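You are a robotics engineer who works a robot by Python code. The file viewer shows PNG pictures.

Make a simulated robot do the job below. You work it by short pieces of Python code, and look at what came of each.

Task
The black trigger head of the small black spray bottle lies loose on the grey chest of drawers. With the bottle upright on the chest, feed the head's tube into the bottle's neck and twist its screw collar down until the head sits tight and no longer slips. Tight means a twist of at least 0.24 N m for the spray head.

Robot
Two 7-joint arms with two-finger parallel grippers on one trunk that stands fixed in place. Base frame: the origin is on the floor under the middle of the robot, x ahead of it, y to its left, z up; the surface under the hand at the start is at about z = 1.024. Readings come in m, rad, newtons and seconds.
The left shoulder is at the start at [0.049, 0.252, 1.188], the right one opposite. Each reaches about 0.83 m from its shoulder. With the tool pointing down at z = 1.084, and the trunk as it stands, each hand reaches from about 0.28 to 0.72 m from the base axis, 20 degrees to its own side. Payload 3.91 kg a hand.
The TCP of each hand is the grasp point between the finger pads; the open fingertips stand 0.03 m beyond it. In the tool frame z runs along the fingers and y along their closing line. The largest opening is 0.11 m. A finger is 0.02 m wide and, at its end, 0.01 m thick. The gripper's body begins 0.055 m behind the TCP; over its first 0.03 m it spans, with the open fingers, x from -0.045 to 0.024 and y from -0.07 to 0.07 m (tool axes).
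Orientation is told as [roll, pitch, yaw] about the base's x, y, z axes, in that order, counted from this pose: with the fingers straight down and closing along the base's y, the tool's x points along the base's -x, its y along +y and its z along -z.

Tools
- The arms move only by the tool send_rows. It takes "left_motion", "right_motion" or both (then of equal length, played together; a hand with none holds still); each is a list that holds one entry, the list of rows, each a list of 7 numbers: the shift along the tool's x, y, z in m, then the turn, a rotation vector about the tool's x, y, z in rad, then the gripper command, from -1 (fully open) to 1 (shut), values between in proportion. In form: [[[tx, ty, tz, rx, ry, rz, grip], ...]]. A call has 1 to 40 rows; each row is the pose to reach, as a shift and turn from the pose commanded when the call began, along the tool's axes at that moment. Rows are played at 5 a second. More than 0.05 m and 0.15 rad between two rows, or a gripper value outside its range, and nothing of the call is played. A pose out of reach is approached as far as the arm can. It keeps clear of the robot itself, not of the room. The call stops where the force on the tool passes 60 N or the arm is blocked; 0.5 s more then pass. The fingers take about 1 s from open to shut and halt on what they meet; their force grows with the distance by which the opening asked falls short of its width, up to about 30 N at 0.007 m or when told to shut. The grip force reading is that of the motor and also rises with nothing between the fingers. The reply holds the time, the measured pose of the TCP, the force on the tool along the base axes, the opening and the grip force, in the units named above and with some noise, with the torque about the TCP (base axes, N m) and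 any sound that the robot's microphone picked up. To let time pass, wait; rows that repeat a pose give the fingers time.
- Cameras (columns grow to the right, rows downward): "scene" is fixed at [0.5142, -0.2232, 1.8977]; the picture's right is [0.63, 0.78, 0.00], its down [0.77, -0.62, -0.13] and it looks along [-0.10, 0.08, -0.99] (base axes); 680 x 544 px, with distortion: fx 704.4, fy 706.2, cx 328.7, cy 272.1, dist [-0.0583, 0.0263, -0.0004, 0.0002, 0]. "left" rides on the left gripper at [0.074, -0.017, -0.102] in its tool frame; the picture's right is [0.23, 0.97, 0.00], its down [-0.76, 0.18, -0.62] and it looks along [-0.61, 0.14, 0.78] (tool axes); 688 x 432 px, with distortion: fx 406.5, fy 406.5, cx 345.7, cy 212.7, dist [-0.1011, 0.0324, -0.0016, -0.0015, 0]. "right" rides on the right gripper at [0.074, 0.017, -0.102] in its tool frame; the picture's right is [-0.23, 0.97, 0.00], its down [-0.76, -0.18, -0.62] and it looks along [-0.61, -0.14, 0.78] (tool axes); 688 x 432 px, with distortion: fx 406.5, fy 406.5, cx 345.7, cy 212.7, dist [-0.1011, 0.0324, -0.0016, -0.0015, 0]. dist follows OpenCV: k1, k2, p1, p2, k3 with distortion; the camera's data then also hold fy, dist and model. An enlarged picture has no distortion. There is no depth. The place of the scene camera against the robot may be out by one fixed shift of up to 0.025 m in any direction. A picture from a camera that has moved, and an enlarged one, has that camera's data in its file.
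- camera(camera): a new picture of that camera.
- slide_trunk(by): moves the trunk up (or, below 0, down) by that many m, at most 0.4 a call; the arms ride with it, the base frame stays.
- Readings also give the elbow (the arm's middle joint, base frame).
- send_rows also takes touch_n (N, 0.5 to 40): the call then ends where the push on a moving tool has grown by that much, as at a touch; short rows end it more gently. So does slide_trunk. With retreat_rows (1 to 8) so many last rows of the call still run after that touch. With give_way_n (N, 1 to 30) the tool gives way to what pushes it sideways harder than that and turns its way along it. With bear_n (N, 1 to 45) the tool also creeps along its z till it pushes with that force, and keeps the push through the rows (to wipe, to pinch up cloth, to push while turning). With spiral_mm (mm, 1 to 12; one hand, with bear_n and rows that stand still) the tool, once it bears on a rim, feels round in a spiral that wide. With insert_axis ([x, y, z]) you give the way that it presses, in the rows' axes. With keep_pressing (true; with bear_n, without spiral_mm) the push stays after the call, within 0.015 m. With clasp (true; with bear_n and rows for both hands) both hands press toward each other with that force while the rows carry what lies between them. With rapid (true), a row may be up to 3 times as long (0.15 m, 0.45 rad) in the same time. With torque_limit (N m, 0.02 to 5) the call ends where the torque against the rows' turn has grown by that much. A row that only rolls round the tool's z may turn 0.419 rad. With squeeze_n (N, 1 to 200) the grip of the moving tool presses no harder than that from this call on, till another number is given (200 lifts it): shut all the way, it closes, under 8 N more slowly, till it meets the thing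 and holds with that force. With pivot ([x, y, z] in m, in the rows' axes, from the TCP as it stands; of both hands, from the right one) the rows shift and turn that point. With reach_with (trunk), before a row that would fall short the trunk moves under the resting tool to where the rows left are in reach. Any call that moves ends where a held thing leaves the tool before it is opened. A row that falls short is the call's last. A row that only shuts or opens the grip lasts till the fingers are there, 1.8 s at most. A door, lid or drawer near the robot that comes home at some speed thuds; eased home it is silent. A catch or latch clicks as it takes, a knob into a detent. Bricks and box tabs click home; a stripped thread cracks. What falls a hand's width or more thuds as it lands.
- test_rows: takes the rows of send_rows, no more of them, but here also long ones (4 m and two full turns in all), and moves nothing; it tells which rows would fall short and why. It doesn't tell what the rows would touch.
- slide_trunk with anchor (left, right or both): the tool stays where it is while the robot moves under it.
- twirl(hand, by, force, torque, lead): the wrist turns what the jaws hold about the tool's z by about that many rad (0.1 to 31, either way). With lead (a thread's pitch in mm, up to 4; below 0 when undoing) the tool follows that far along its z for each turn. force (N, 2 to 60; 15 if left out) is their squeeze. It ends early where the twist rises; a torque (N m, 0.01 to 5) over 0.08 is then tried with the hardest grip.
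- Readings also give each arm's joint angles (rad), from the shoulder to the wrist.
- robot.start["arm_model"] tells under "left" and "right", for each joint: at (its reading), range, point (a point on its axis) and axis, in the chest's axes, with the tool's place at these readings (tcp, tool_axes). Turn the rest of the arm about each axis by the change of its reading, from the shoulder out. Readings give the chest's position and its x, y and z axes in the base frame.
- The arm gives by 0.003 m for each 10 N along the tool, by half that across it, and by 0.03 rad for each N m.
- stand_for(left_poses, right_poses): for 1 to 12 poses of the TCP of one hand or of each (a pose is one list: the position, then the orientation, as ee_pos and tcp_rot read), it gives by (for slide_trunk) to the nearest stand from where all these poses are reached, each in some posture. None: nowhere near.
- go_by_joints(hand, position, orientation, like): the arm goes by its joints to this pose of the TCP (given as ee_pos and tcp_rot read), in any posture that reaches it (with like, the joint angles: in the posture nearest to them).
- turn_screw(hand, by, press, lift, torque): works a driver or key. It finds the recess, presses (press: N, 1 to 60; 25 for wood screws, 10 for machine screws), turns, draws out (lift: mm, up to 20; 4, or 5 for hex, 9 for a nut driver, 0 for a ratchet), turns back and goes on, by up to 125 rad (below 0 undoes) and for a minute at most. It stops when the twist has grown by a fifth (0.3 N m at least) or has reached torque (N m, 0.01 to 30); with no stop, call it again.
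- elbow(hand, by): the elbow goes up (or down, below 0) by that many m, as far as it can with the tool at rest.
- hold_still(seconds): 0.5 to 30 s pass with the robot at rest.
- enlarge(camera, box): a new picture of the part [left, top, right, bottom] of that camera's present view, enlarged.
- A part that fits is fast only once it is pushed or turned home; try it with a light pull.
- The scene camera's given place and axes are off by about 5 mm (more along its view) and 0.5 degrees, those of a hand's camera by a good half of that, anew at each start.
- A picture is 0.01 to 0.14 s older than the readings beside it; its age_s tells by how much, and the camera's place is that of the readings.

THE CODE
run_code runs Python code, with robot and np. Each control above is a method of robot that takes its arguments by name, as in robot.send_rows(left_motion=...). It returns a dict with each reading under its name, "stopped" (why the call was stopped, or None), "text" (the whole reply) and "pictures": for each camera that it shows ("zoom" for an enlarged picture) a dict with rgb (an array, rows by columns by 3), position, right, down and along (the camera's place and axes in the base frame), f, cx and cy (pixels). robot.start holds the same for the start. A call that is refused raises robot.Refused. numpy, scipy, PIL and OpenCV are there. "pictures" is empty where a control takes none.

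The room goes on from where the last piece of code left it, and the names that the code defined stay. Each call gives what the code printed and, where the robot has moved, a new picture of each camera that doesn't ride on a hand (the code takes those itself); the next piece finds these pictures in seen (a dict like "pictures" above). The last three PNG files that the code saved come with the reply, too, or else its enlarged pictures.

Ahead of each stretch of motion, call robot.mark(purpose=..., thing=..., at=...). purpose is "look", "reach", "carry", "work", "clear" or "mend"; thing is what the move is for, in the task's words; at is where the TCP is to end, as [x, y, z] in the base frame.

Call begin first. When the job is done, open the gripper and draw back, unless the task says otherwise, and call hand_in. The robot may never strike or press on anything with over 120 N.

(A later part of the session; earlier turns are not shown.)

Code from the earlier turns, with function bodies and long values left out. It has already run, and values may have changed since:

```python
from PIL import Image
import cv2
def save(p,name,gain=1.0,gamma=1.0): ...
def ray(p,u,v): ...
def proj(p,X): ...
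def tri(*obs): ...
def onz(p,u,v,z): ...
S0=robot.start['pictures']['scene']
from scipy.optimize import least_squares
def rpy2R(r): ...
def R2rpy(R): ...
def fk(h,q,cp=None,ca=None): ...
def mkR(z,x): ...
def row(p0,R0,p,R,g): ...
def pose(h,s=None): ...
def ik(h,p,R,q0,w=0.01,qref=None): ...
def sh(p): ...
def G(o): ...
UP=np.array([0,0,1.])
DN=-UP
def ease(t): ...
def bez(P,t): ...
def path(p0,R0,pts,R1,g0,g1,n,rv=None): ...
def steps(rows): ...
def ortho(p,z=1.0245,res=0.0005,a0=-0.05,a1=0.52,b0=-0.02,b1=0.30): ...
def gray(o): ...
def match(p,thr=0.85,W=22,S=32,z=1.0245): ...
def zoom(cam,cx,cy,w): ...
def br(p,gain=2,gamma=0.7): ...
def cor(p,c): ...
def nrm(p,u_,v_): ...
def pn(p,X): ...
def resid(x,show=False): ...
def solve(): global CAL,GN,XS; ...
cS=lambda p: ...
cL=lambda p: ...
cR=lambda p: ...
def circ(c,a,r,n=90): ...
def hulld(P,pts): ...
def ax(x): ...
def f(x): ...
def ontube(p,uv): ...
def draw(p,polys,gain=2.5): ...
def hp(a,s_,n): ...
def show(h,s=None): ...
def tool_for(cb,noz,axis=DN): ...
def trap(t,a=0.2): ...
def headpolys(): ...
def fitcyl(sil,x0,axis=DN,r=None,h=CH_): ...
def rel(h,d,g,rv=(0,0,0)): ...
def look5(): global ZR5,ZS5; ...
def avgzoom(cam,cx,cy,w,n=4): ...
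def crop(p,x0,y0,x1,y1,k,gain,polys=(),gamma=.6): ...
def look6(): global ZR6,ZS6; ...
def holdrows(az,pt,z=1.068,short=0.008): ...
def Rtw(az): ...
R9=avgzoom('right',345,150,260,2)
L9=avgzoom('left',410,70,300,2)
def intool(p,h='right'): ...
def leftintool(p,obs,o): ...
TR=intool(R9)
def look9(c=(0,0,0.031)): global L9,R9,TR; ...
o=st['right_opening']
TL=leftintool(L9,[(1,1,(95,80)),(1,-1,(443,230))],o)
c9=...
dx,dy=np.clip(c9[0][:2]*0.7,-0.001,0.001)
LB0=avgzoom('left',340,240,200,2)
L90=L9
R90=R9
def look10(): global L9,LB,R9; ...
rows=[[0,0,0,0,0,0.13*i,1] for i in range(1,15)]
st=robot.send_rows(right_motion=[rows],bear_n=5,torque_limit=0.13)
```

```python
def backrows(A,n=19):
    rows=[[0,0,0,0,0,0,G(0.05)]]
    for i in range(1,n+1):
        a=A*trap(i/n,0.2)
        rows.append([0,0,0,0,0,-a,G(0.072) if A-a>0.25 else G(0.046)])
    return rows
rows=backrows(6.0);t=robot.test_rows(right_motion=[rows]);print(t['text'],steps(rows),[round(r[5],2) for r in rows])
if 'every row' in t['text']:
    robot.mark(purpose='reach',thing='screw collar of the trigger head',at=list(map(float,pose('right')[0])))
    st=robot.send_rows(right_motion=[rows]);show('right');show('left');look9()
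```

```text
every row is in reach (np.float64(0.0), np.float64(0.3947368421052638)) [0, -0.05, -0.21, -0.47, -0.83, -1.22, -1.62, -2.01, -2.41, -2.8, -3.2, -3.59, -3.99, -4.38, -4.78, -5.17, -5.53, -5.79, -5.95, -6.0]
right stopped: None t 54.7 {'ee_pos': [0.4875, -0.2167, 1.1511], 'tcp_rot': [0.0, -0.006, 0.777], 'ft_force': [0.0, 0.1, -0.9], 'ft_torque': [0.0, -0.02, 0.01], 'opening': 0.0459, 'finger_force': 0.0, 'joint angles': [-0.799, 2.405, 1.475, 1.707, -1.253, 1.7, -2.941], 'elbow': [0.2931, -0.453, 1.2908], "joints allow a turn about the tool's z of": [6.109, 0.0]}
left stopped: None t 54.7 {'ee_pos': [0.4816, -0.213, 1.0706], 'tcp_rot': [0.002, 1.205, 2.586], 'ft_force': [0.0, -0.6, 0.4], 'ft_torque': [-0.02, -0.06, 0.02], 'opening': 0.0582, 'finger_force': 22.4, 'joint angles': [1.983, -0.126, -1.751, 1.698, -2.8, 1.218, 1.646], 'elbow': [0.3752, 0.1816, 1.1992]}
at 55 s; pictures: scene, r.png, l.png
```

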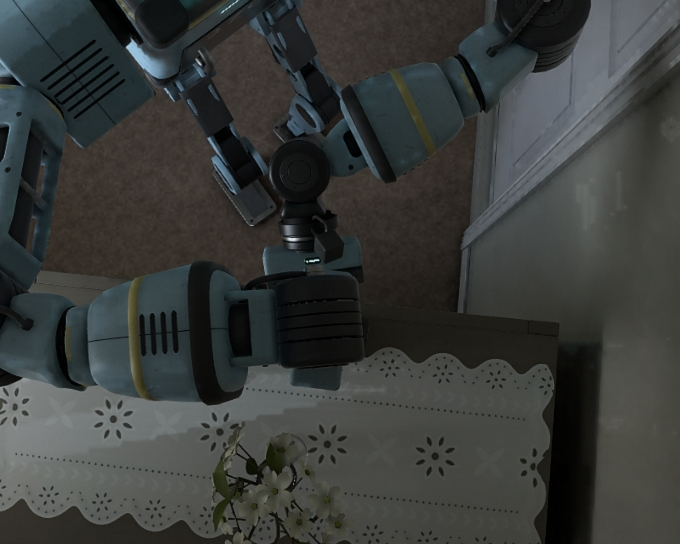

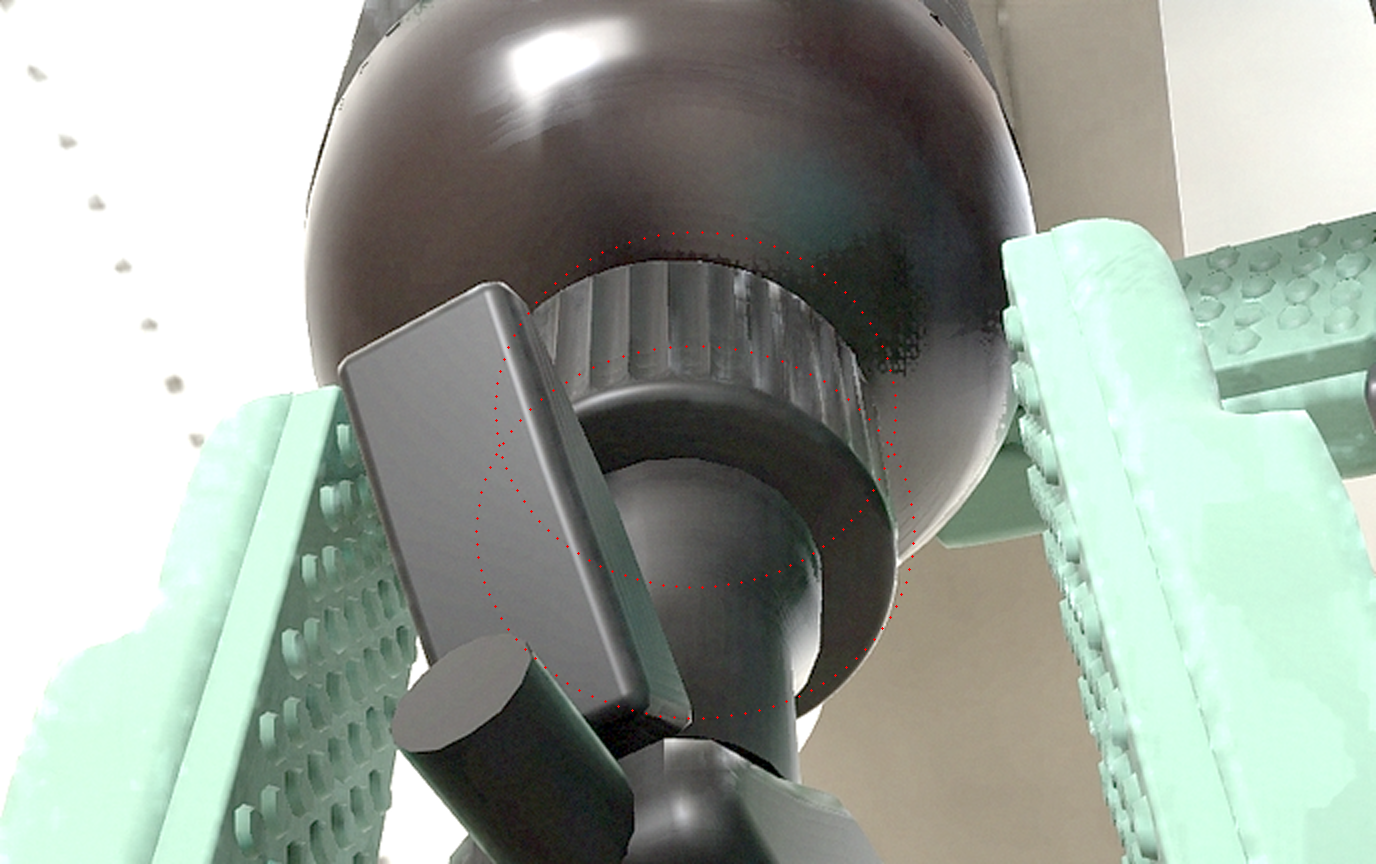

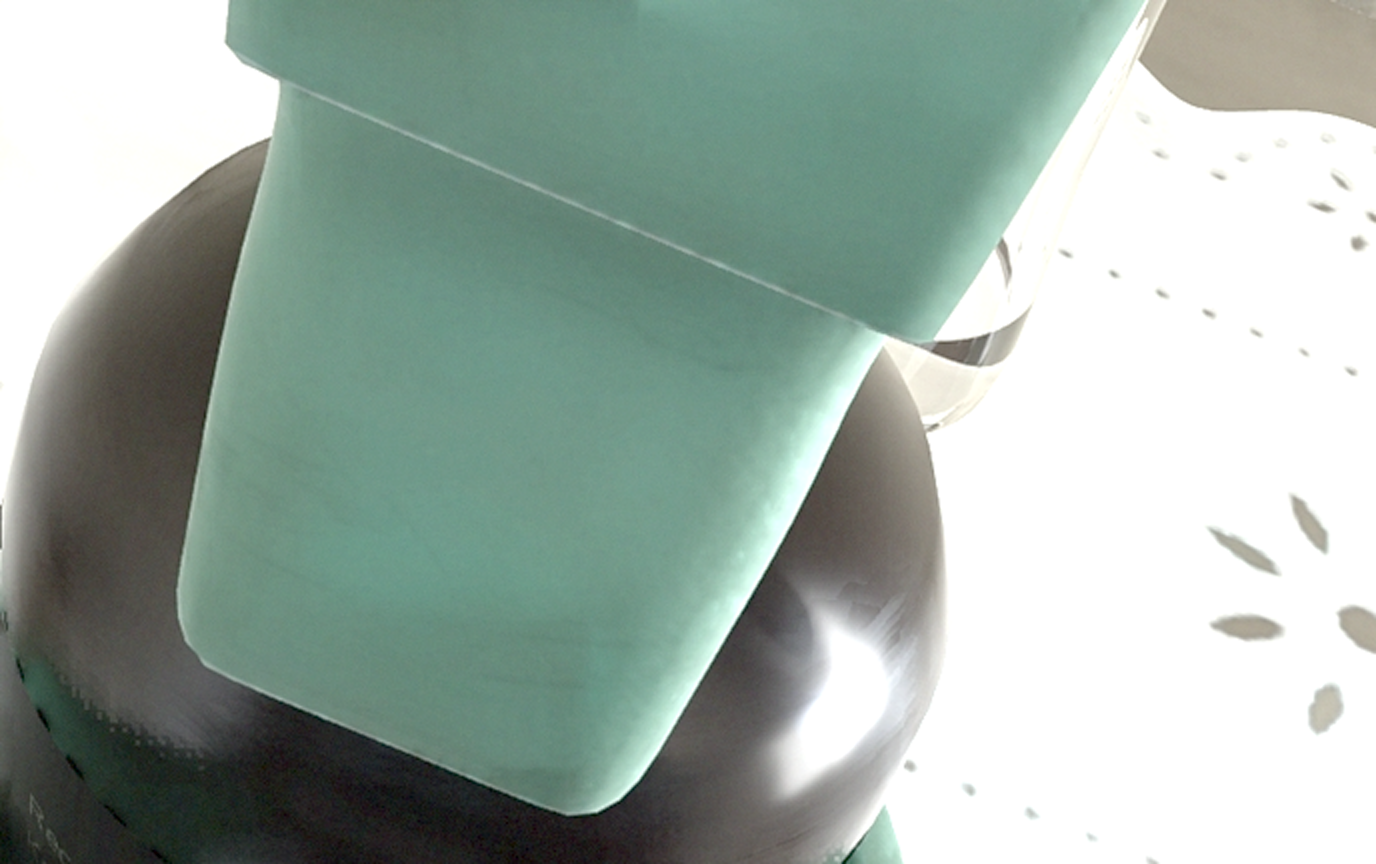

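```python
def shiftof(a,b,box):
    x0,y0,x1,y1=box;A=gray(a['rgb'])[y0:y1,x0:x1];B=gray(b['rgb'])[y0:y1,x0:x1];return cv2.phaseCorrelate(A,B)
print('flowers',shiftof(S0,seen['scene'],(225,460,345,540)))
pts=[(270,153),(300,136),(340,130),(385,140),(425,174),(448,285),(436,323),(402,356)]
for zc in(0.028,0.029,0.030):
    f=lambda x:hulld(proj(TR,np.vstack([circ(np.r_[x,zc],UP,0.0146),circ(np.r_[x,zc-0.0168],UP,0.0146)])),pts)
    s=least_squares(f,[0,0],x_scale=1e-3);print(zc,s.x,s.fun.round(1))
    if zc==0.029: dx,dy=map(float,s.x*0.85)
st=robot.send_rows(right_motion=[[[dx,dy,-0.002,0,0,0,G(0.039)],[dx,dy,-0.002,0,0,0,G(0.034)],[dx,dy,-0.002,0,0,0,1]]]);show('right');show('left');look9()
```

```text
flowers ((0.010181794907346386, -0.02066692918822355), 0.9585572197039922)
0.028 [-0.0003 -0.0015] [-0.8 -0.2 -0.4  0.1 -0.   0.5 -0.4 -1.4]
0.029 [-0.0008 -0.0015] [ 0.1  0.3 -0.3 -0.1 -0.3  0.5  0.1 -0.3]
0.03 [-0.0013 -0.0015] [ 0.9  0.8 -0.1 -0.2 -0.6  0.4  0.6  0.8]
right stopped: None t 55.7 {'ee_pos': [0.4901, -0.2168, 1.1525], 'tcp_rot': [-0.001, -0.006, 0.774], 'ft_force': [0.5, 1.1, 1.7], 'mean force': [0.32, 0.56, 0.84], 'ft_torque': [0.01, -0.05, 0.0], 'opening': 0.0283, 'finger_force': 29.9, 'joint angles': [-0.796, 2.407, 1.475, 1.698, -1.25, 1.702, -2.944], 'elbow': [0.2953, -0.4515, 1.2904], "joints allow a turn about the tool's z of": [6.109, 0.0]}
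left stopped: None t 55.7 {'ee_pos': [0.4815, -0.213, 1.0703], 'tcp_rot': [-0.002, 1.204, 2.582], 'ft_force': [0.2, -1.0, 0.0], 'mean force': [0.03, 0.09, 0.3], 'ft_torque': [0.01, -0.08, 0.03], 'opening': 0.0582, 'finger_force': 23.1, 'joint angles': [1.983, -0.126, -1.752, 1.698, -2.8, 1.218, 1.644], 'elbow': [0.3752, 0.1816, 1.1992]}
at 56 s; pictures: scene, r.png, l.png
```

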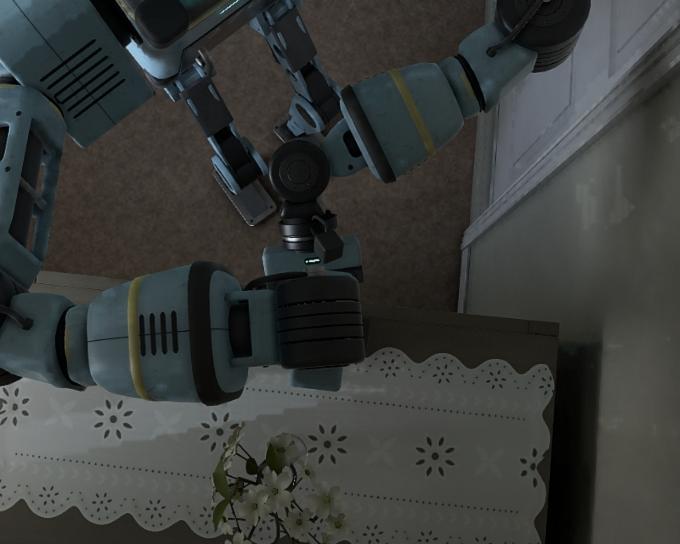

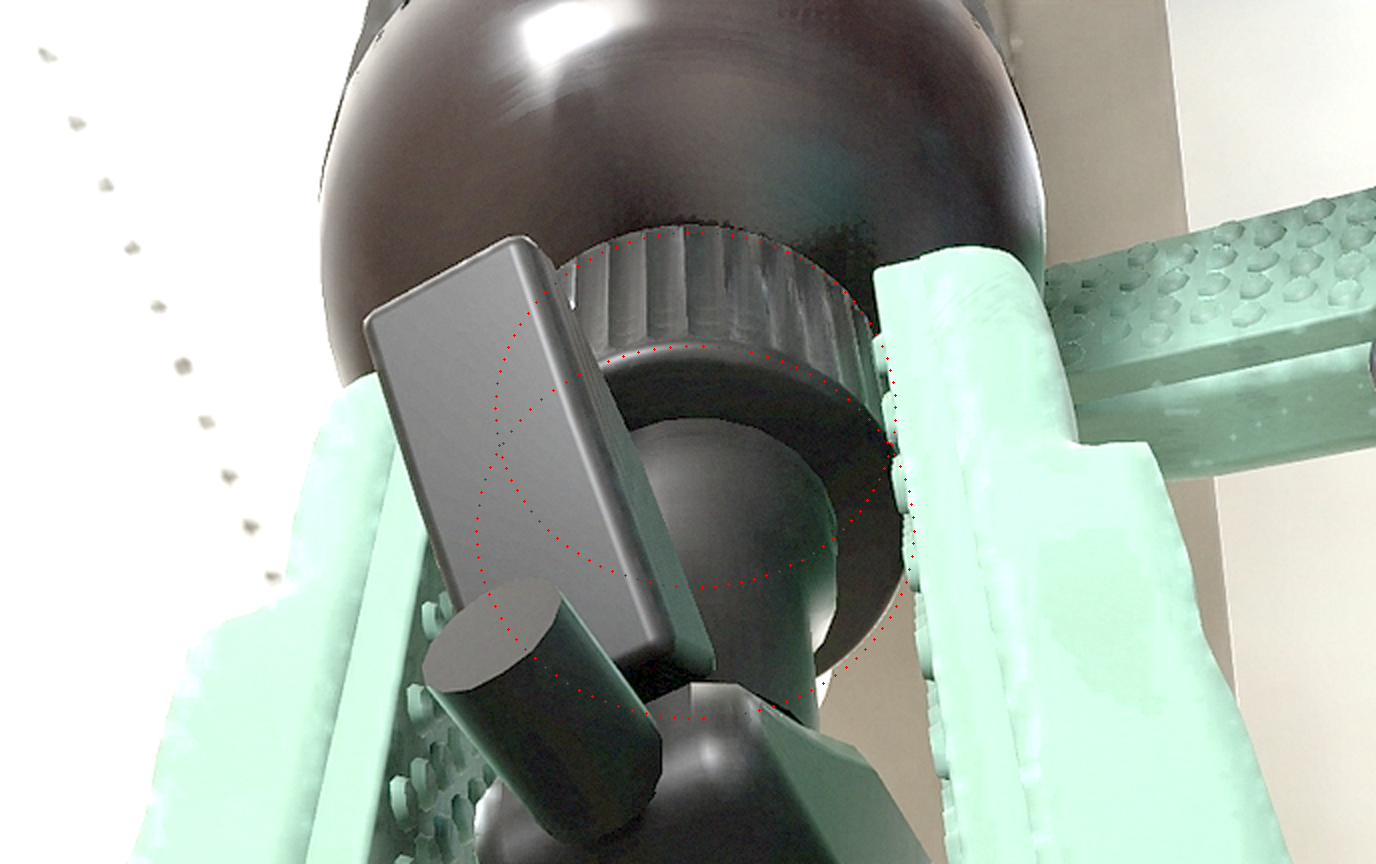

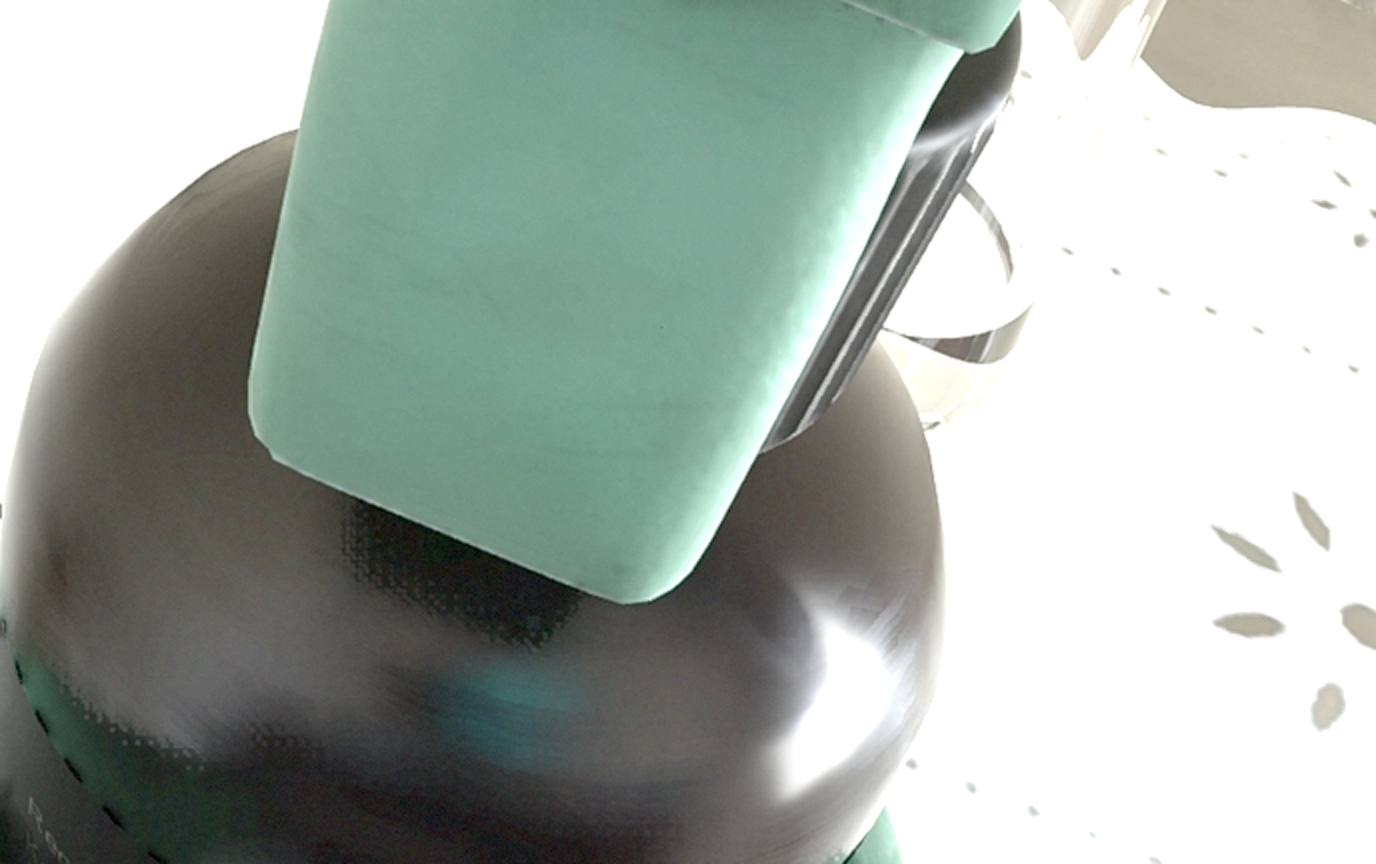

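```python
R90=R9
rows=[[0,0,0,0,0,0.125*i,1] for i in range(1,41)]
print(robot.test_rows(right_motion=[rows])['text'])
robot.mark(purpose='work',thing='screw collar of the trigger head',at=list(map(float,pose('right')[0]+DN*0.002)))
st=robot.send_rows(right_motion=[rows],bear_n=4,torque_limit=0.12);show('right');show('left');print([l for l in st['text'].split('\n') if not l.startswith(('left','right','chest'))])
look10()
```

```text
every row is in reach
right stopped: stopped in row 39 (right hand): the torque grew by the amount asked; the commanded pose is now the measured one t 64.0 {'ee_pos': [0.4898, -0.2199, 1.1507], 'tcp_rot': [0.001, 0.004, 2.402], 'ft_force': [-0.7, -0.6, 0.2], 'ft_torque': [-0.01, 0.03, -0.2], 'opening': 0.0279, 'finger_force': 29.7, 'joint angles': [-0.342, 2.578, 0.806, 1.7, -0.89, 1.328, 1.508], 'elbow': [0.2557, -0.4117, 1.3972], "joints allow a turn about the tool's z of": [1.396, -4.712]}
left stopped: stopped in row 39 (right hand): the torque grew by the amount asked; the commanded pose is now the measured one t 64.0 {'ee_pos': [0.4811, -0.2132, 1.0708], 'tcp_rot': [-0.012, 1.202, 2.574], 'ft_force': [0.7, 0.5, 0.5], 'ft_torque': [-0.01, -0.03, 0.19], 'opening': 0.0583, 'finger_force': 22.1, 'joint angles': [1.984, -0.127, -1.751, 1.698, -2.793, 1.222, 1.639], 'elbow': [0.3757, 0.183, 1.1977]}
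['clock: 64.0', 'trunk travel left (down, up): [-0.447, 0.068]', 'stopped in row 39 (right hand): the torque grew by the amount asked; the commanded pose is now the measured one']
at 64 s; pictures: scene, o.png
```

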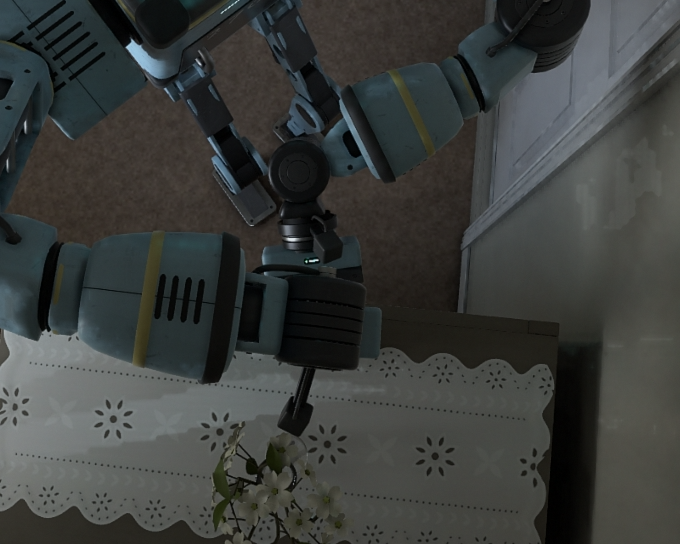

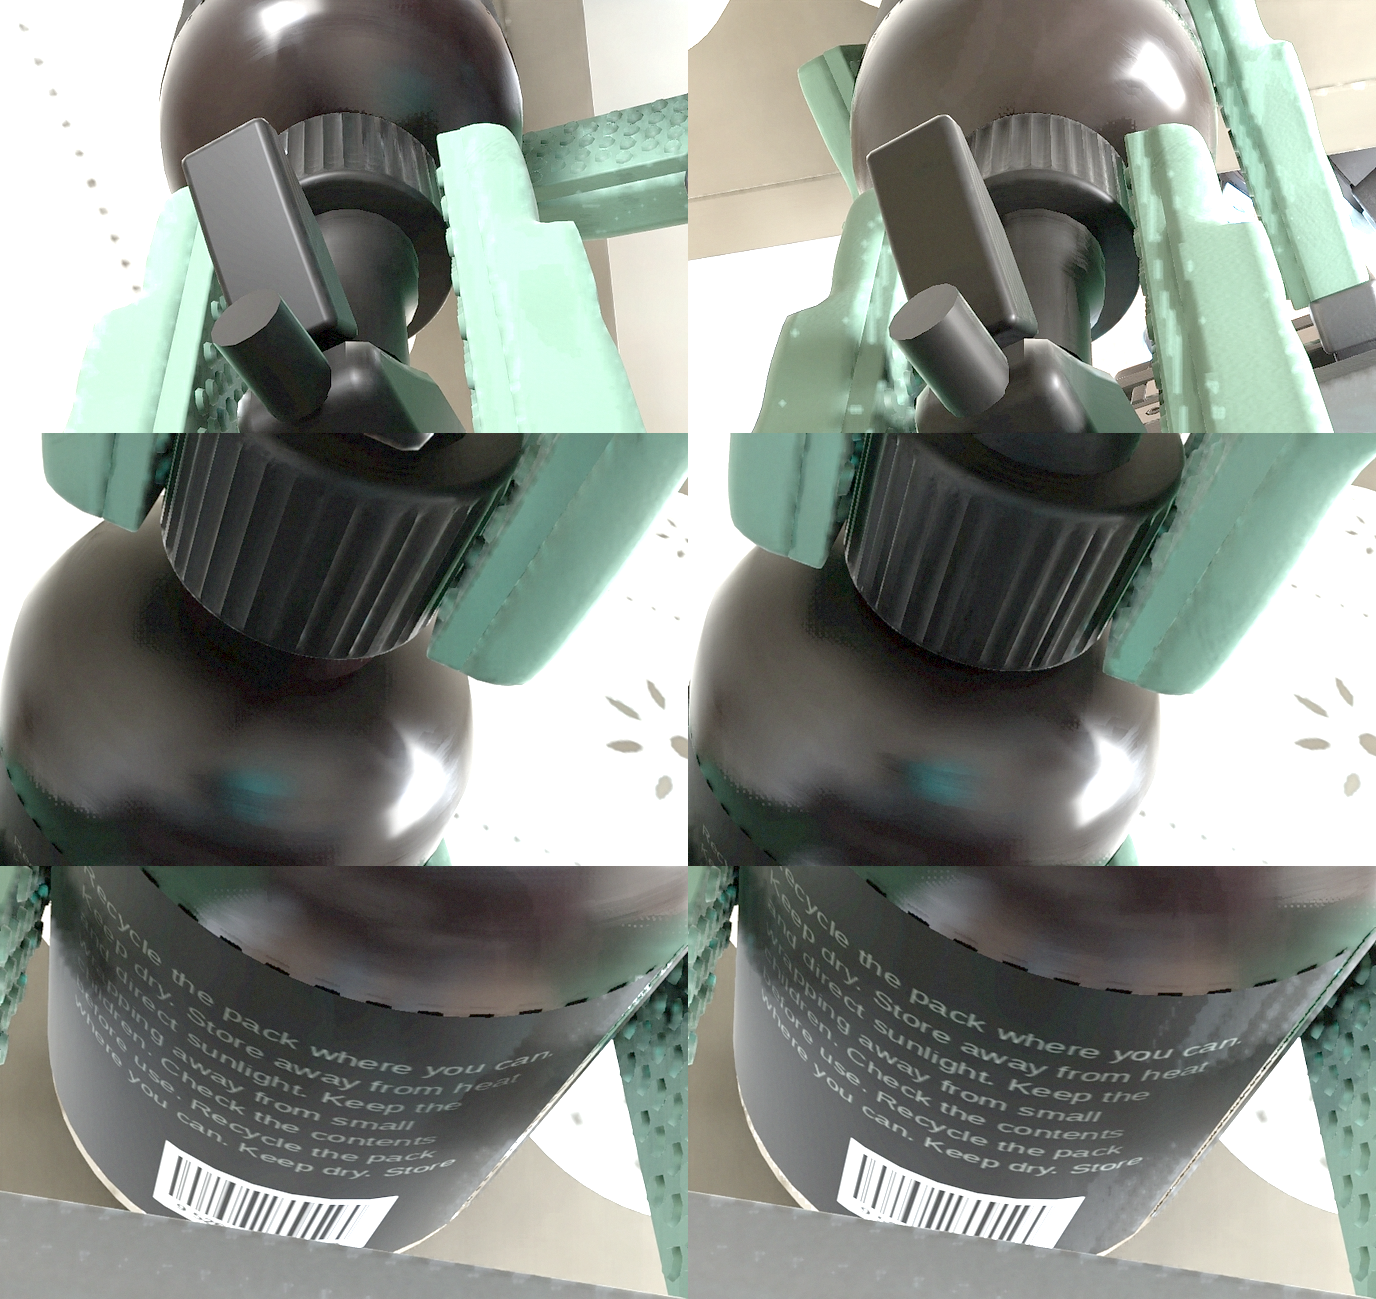

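```python
R90=R9;L90=L9;LB0=LB
rows=[[0,0,0.00001*i,0,0,0.025*i,1] for i in range(1,31)]
robot.mark(purpose='work',thing='screw collar of the trigger head',at=list(map(float,pose('right')[0])))
st=robot.send_rows(right_motion=[rows],torque_limit=0.14);show('right');show('left');print([l for l in st['text'].split('\n') if not l.startswith(('left','right','chest'))])
look10()
```

```text
right stopped: stopped in row 3 (right hand): the torque grew by the amount asked; the commanded pose is now the measured one t 64.9 {'ee_pos': [0.4898, -0.2197, 1.1507], 'tcp_rot': [0.001, 0.006, 2.384], 'ft_force': [-0.2, -0.1, 0.3], 'ft_torque': [0.0, -0.01, -0.07], 'opening': 0.0279, 'finger_force': 30.2, 'joint angles': [-0.363, 2.56, 0.845, 1.702, -0.918, 1.351, 1.545], 'elbow': [0.2578, -0.4149, 1.3899], "joints allow a turn about the tool's z of": [1.396, -4.712]}
left stopped: stopped in row 3 (right hand): the torque grew by the amount asked; the commanded pose is now the measured one t 64.9 {'ee_pos': [0.4813, -0.2131, 1.0708], 'tcp_rot': [-0.012, 1.203, 2.567], 'ft_force': [0.2, 0.6, -0.2], 'ft_torque': [-0.03, -0.01, 0.07], 'opening': 0.0583, 'finger_force': 22.4, 'joint angles': [1.986, -0.124, -1.751, 1.702, -2.794, 1.215, 1.637], 'elbow': [0.3729, 0.1812, 1.2002]}
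['clock: 64.9', 'trunk travel left (down, up): [-0.447, 0.068]', 'stopped in row 3 (right hand): the torque grew by the amount asked; the commanded pose is now the measured one']
at 65 s; pictures: scene, o.png
```

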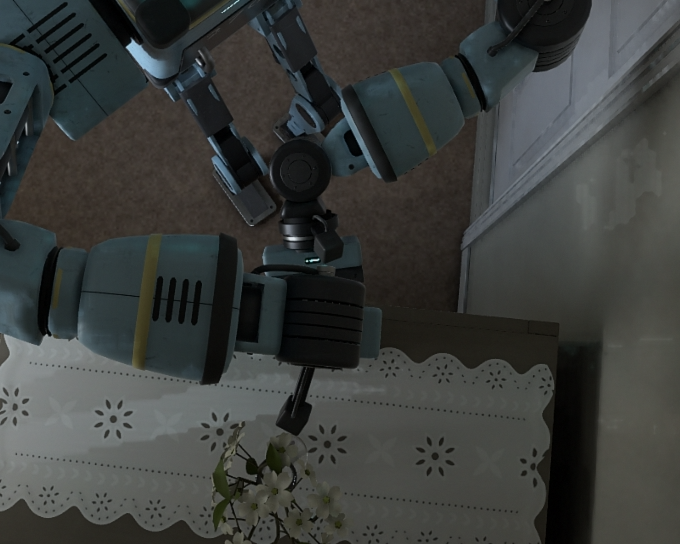

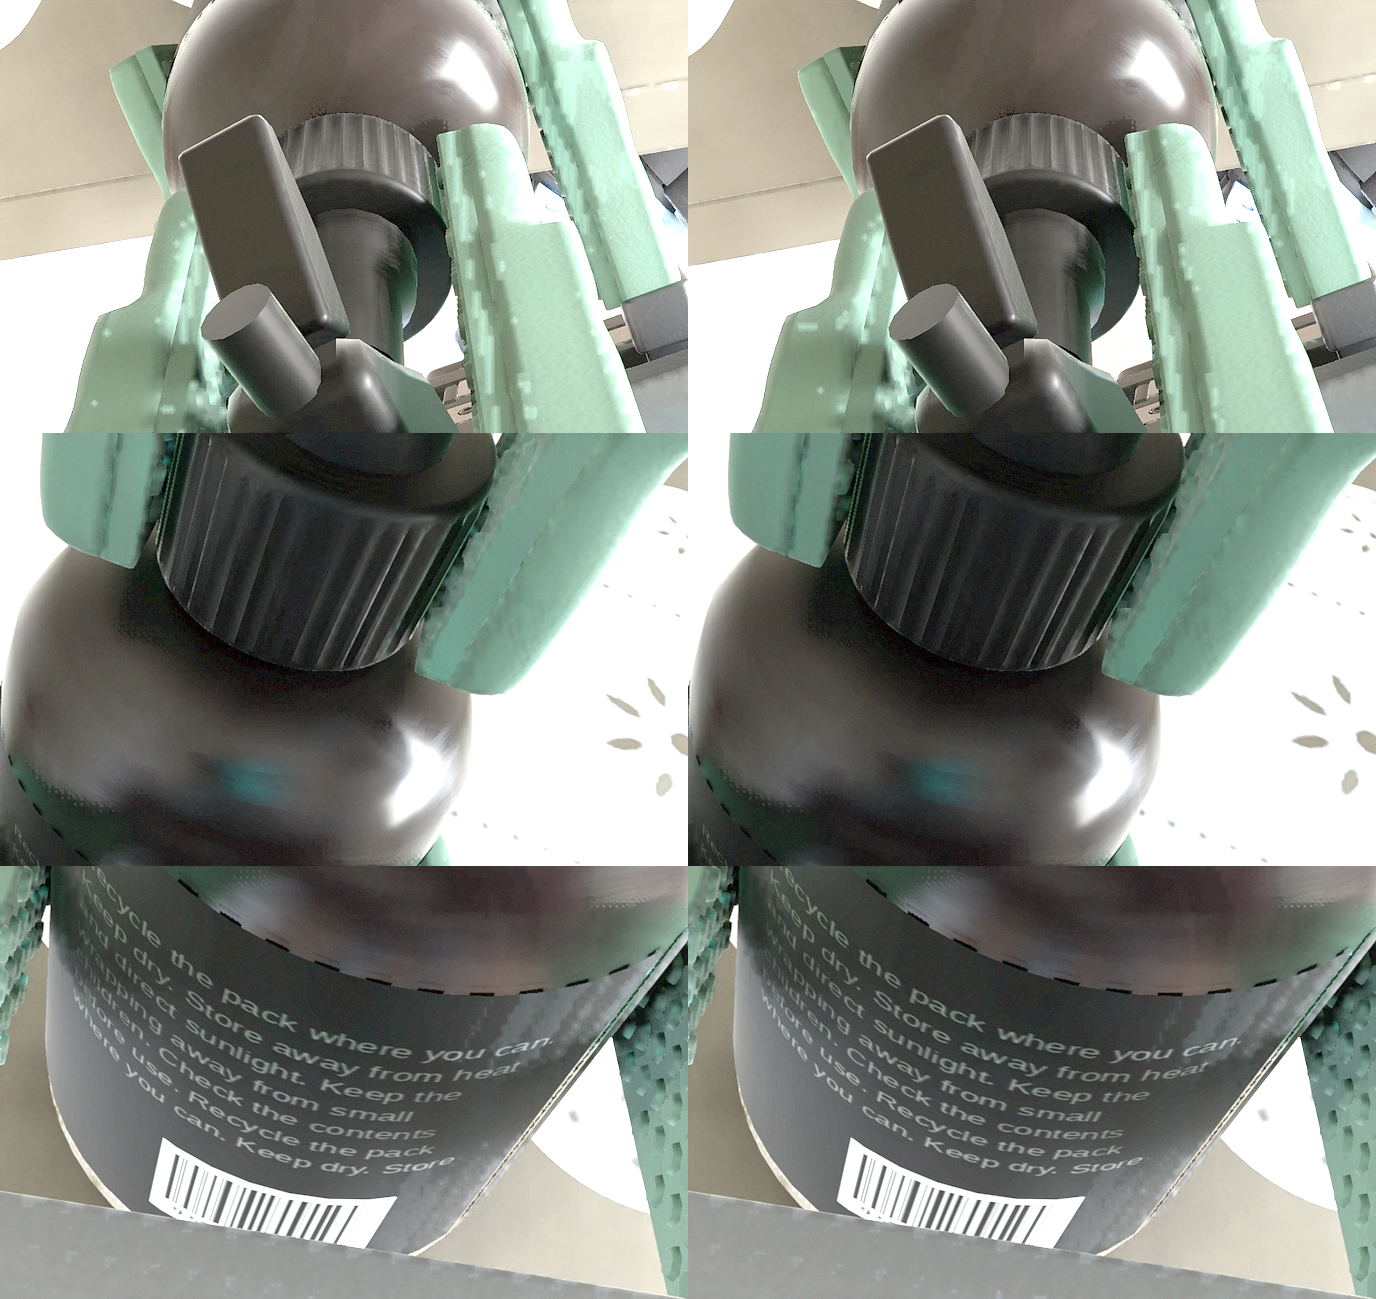

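```python
R90=R9;L90=L9;LB0=LB
robot.mark(purpose='work',thing='screw collar of the trigger head',at=list(map(float,pose('right')[0])))
tq=0.07
for k in range(10):
    a=float(np.clip((0.38-tq)*0.065,0.008,0.02))
    st=robot.send_rows(right_motion=[[[0,0,0,0,0,a,1]]])
    tq=(st['left_ft_torque'][2]-st['right_ft_torque'][2])/2
    print(round(a,3),st['right_ft_torque'],st['left_ft_torque'],st['right_tcp_rot'],st['stopped'],[l for l in st['text'].split('\n') if not l.startswith(('left','right','chest','trunk'))])
    if tq>=0.32: break
look10()
```

```text
0.02 [-0.02, 0.02, 0.19] [0.0, 0.01, -0.18] [0.001, 0.007, 2.376] None ['clock: 65.6']
0.02 [-0.04, 0.0, 0.2] [0.01, -0.03, -0.24] [0.001, 0.006, 2.354] None ['clock: 66.2']
0.02 [-0.02, 0.06, 0.26] [-0.05, 0.0, -0.2] [0.003, 0.006, 2.331] None ['clock: 66.8']
0.02 [-0.05, -0.01, 0.24] [0.0, -0.04, -0.2] [0.001, 0.01, 2.316] None ['clock: 67.3']
0.02 [-0.04, -0.01, 0.25] [-0.03, -0.04, -0.26] [0.0, 0.005, 2.297] None ['clock: 67.8']
0.02 [0.01, 0.0, 0.22] [-0.04, -0.06, -0.23] [0.001, 0.009, 2.277] None ['clock: 68.4']
0.02 [0.01, 0.02, 0.29] [-0.02, 0.02, -0.3] [0.002, 0.006, 2.254] None ['clock: 68.8']
0.02 [0.0, -0.04, 0.32] [0.02, 0.02, -0.32] [0.0, 0.006, 2.236] None ['clock: 69.3']
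0.02 [-0.02, 0.04, 0.35] [-0.04, -0.04, -0.34] [0.001, 0.007, 2.219] None ['clock: 69.7']
0.02 [0.02, -0.01, 0.35] [-0.05, 0.0, -0.34] [0.001, 0.006, 2.198] None ['clock: 70.2']
at 70 s; pictures: scene, o.png
```

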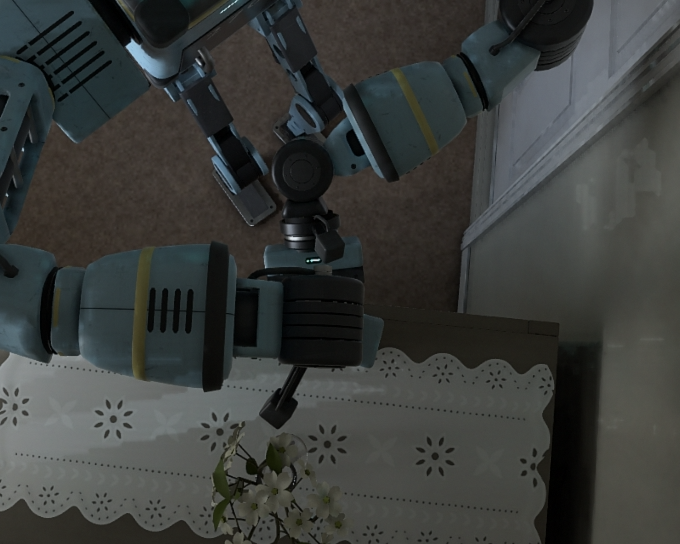

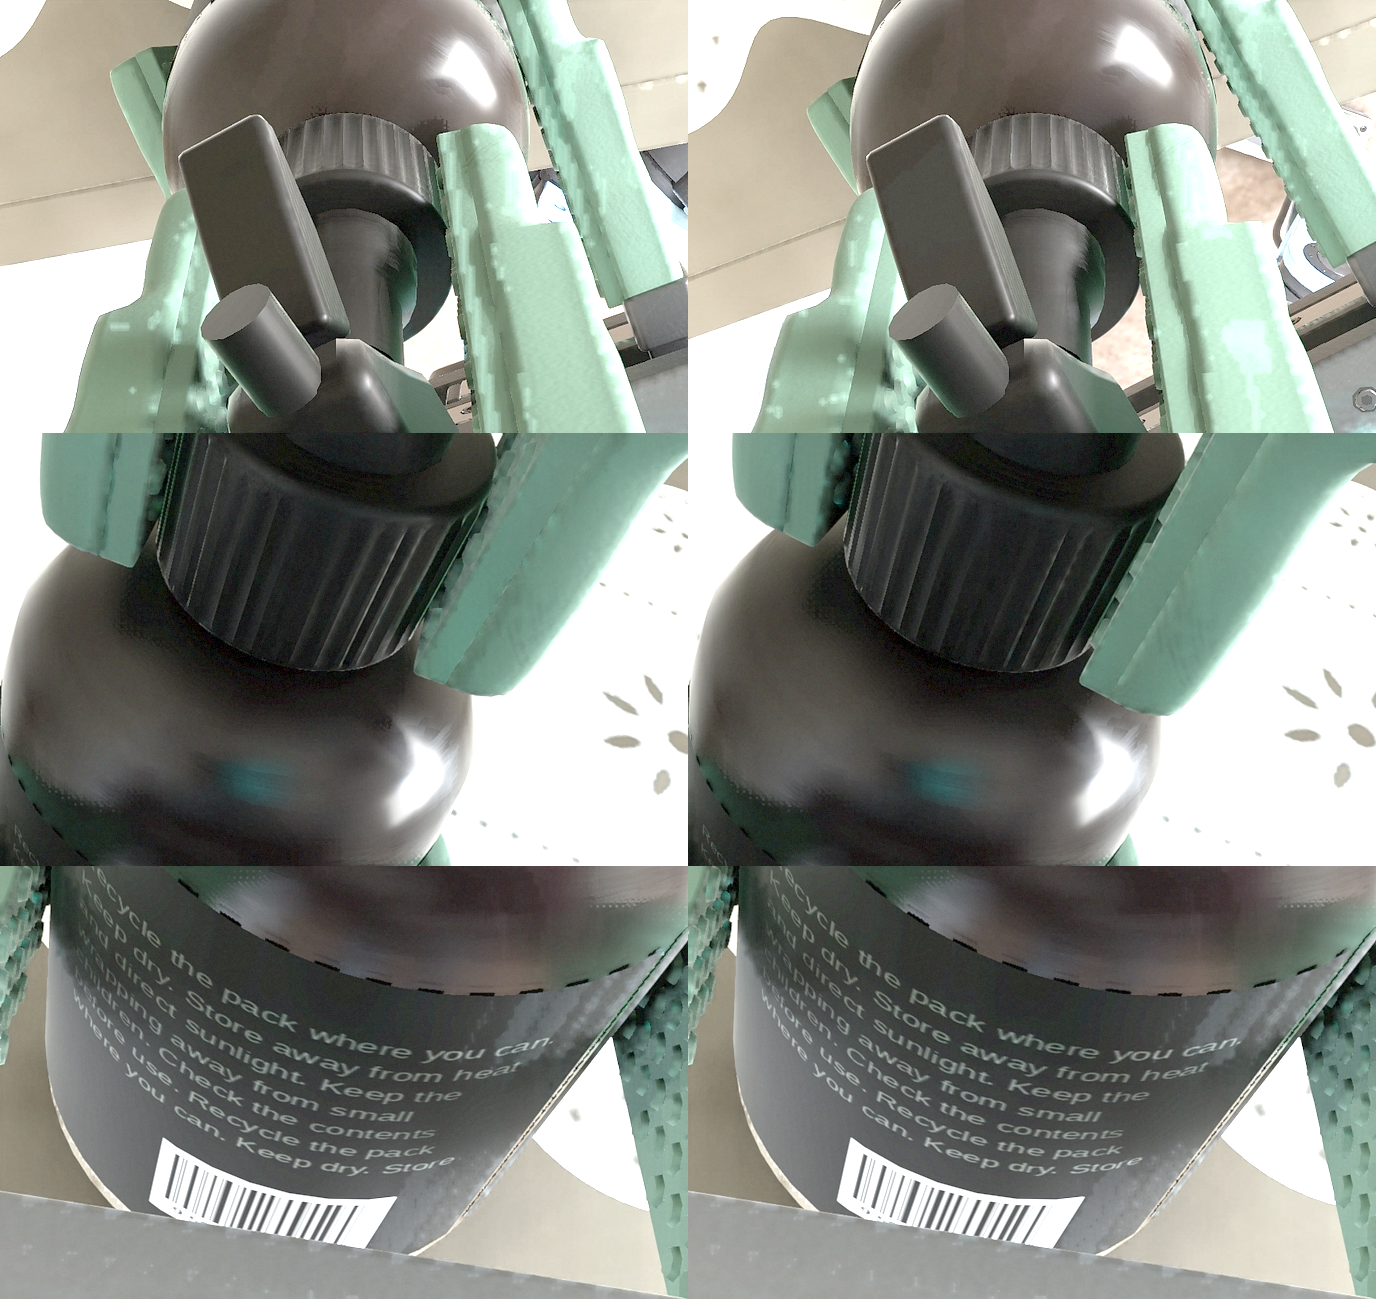

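```python
R90=R9;L90=L9;LB0=LB
robot.mark(purpose='work',thing='black trigger head',at=list(map(float,pose('right')[0]+UP*0.003)))
st=robot.send_rows(right_motion=[[[0,0,-0.0018,0,0,0,1],[0,0,-0.0035,0,0,0,1]]]);show('right');show('left');print([l for l in st['text'].split('\n') if not l.startswith(('left','right','chest','trunk'))])
look10()
```

```text
right stopped: None t 70.9 {'ee_pos': [0.4901, -0.2186, 1.1528], 'tcp_rot': [0.001, 0.008, 2.195], 'ft_force': [-0.6, -0.4, -3.3], 'ft_torque': [0.02, -0.06, 0.35], 'opening': 0.0279, 'finger_force': 30.0, 'joint angles': [-0.466, 2.499, 1.002, 1.7, -1.019, 1.445, 1.798], 'elbow': [0.2672, -0.4326, 1.3634], "joints allow a turn about the tool's z of": [1.222, -4.887]}
left stopped: None t 70.9 {'ee_pos': [0.4811, -0.2129, 1.0731], 'tcp_rot': [-0.009, 1.204, 2.555], 'ft_force': [0.4, -0.6, 4.0], 'ft_torque': [-0.01, 0.02, -0.33], 'opening': 0.0583, 'finger_force': 22.3, 'joint angles': [1.984, -0.117, -1.751, 1.705, -2.798, 1.197, 1.634], 'elbow': [0.378, 0.1837, 1.1966]}
['clock: 70.9']
at 71 s; pictures: scene, o.png
```

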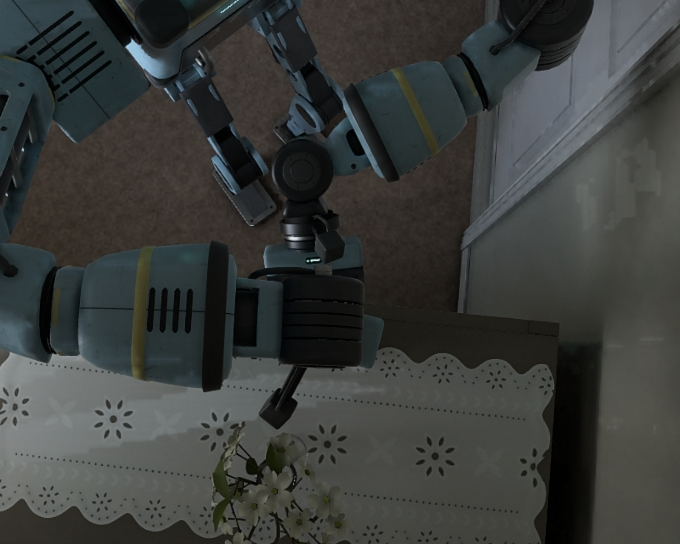

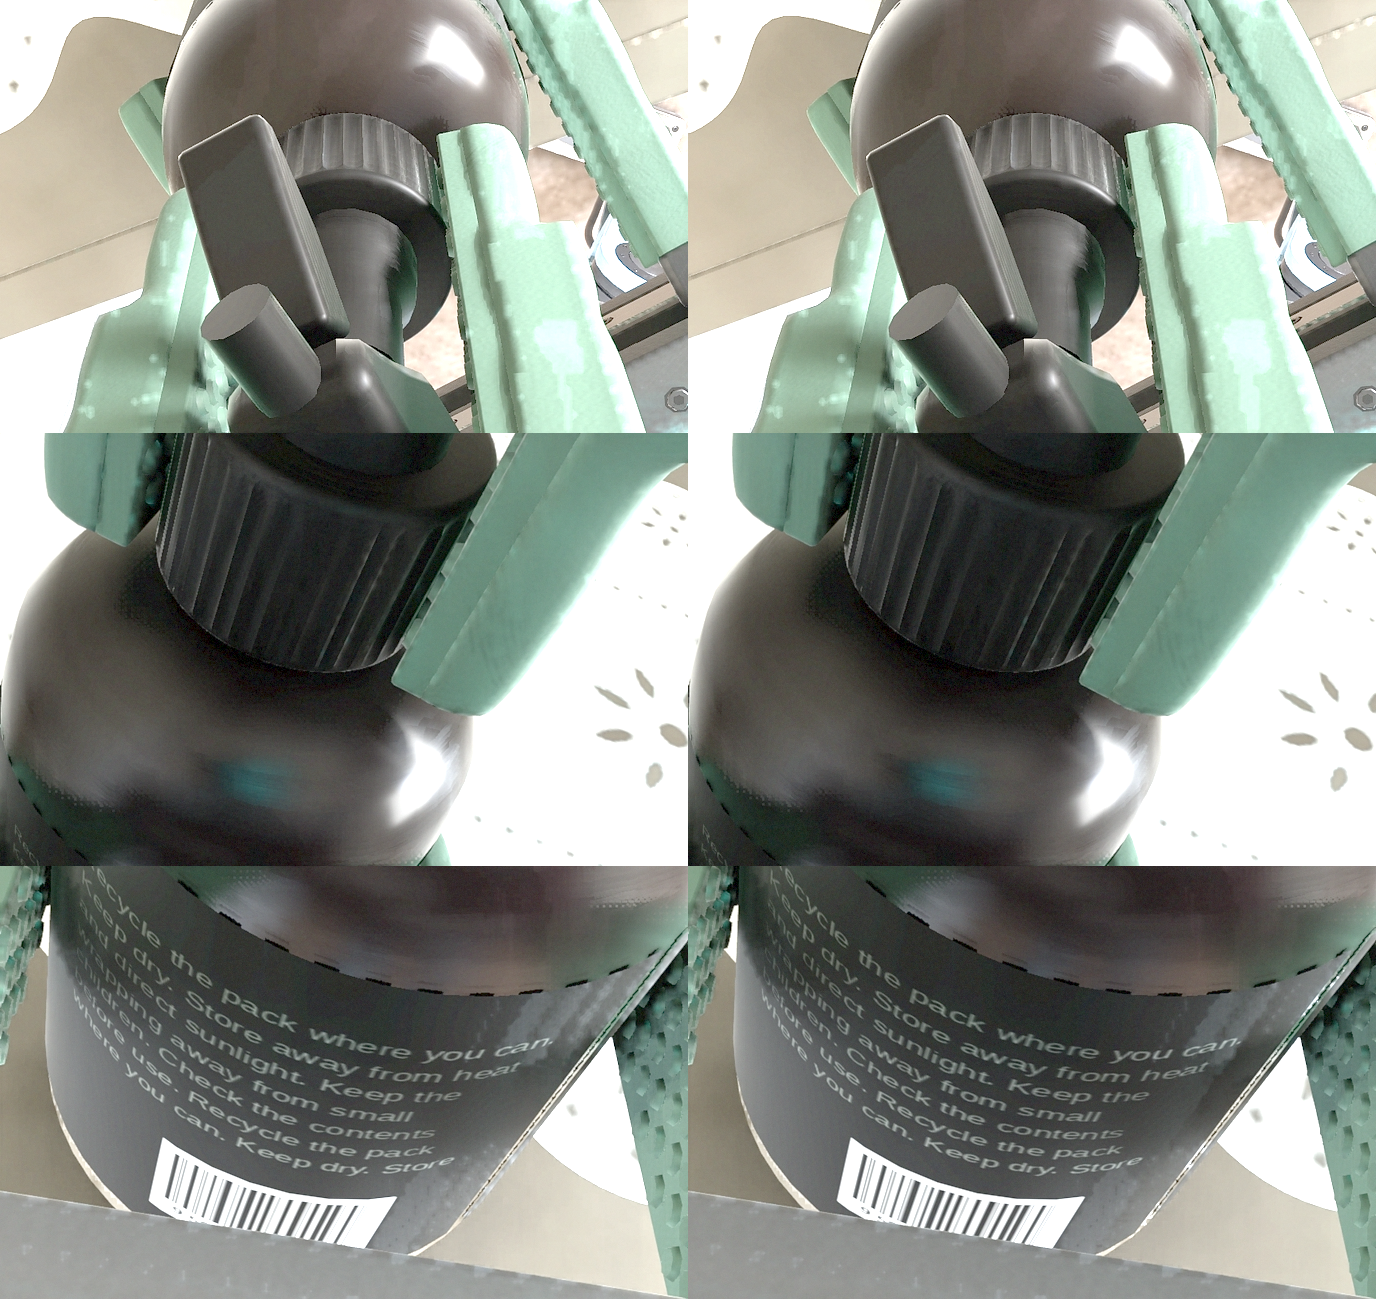

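```python
Pr,Rr=pose('right');Pl,Rl=pose('left');back=-Rr[:,0]
pe=Pr+0.07*back+0.15*UP
rr=[[0,0,0.0035,0,0,0,1],[0,0,0.0035,0,0,0,G(0.056)]]+path(Pr,Rr,[Pr+0.03*back+0.03*UP,Pr+0.035*back+0.10*UP,pe],Rr,G(0.056),G(0.056),10)
ple=Pl-0.075*Rl[:,2]
lr=[[0,0,0,0,0,0,G(0.085)]]+path(Pl,Rl,[ple],Rl,G(0.085),G(0.085),7)
t1=robot.test_rows(right_motion=[rr])['text'];print(t1)
if 'every row' in t1:
    robot.mark(purpose='clear',thing='black trigger head',at=list(map(float,pe)))
    st=robot.send_rows(right_motion=[rr]);show('right');show('left')
    t2=robot.test_rows(left_motion=[lr])['text'];print(t2)
    if 'every row' in t2 and st['stopped'] is None:
        robot.mark(purpose='clear',thing='small black spray bottle',at=list(map(float,ple)))
        st=robot.send_rows(left_motion=[lr]);show('left');print([l for l in st['text'].split('\n') if not l.startswith(('left','right','chest','trunk'))])
save(robot.camera(camera='left')['pictures']['left'],'l.png',2,.6);save(robot.camera(camera='right')['pictures']['right'],'r.png',2,.6);save(zoom('scene',322,345,130),'z1.png',3,.6)
```

```text
right hand would fall short: row 10, 11, 12 (row 10: joint 2 at its end (1 is at the shoulder); short by 0.012 m and 0.0 rad; another posture of the arm reaches the last pose; with reach_with the robot looks for a place from which the rows are in reach)
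at 71 s; pictures: scene, l.png, r.png, z1.png
```

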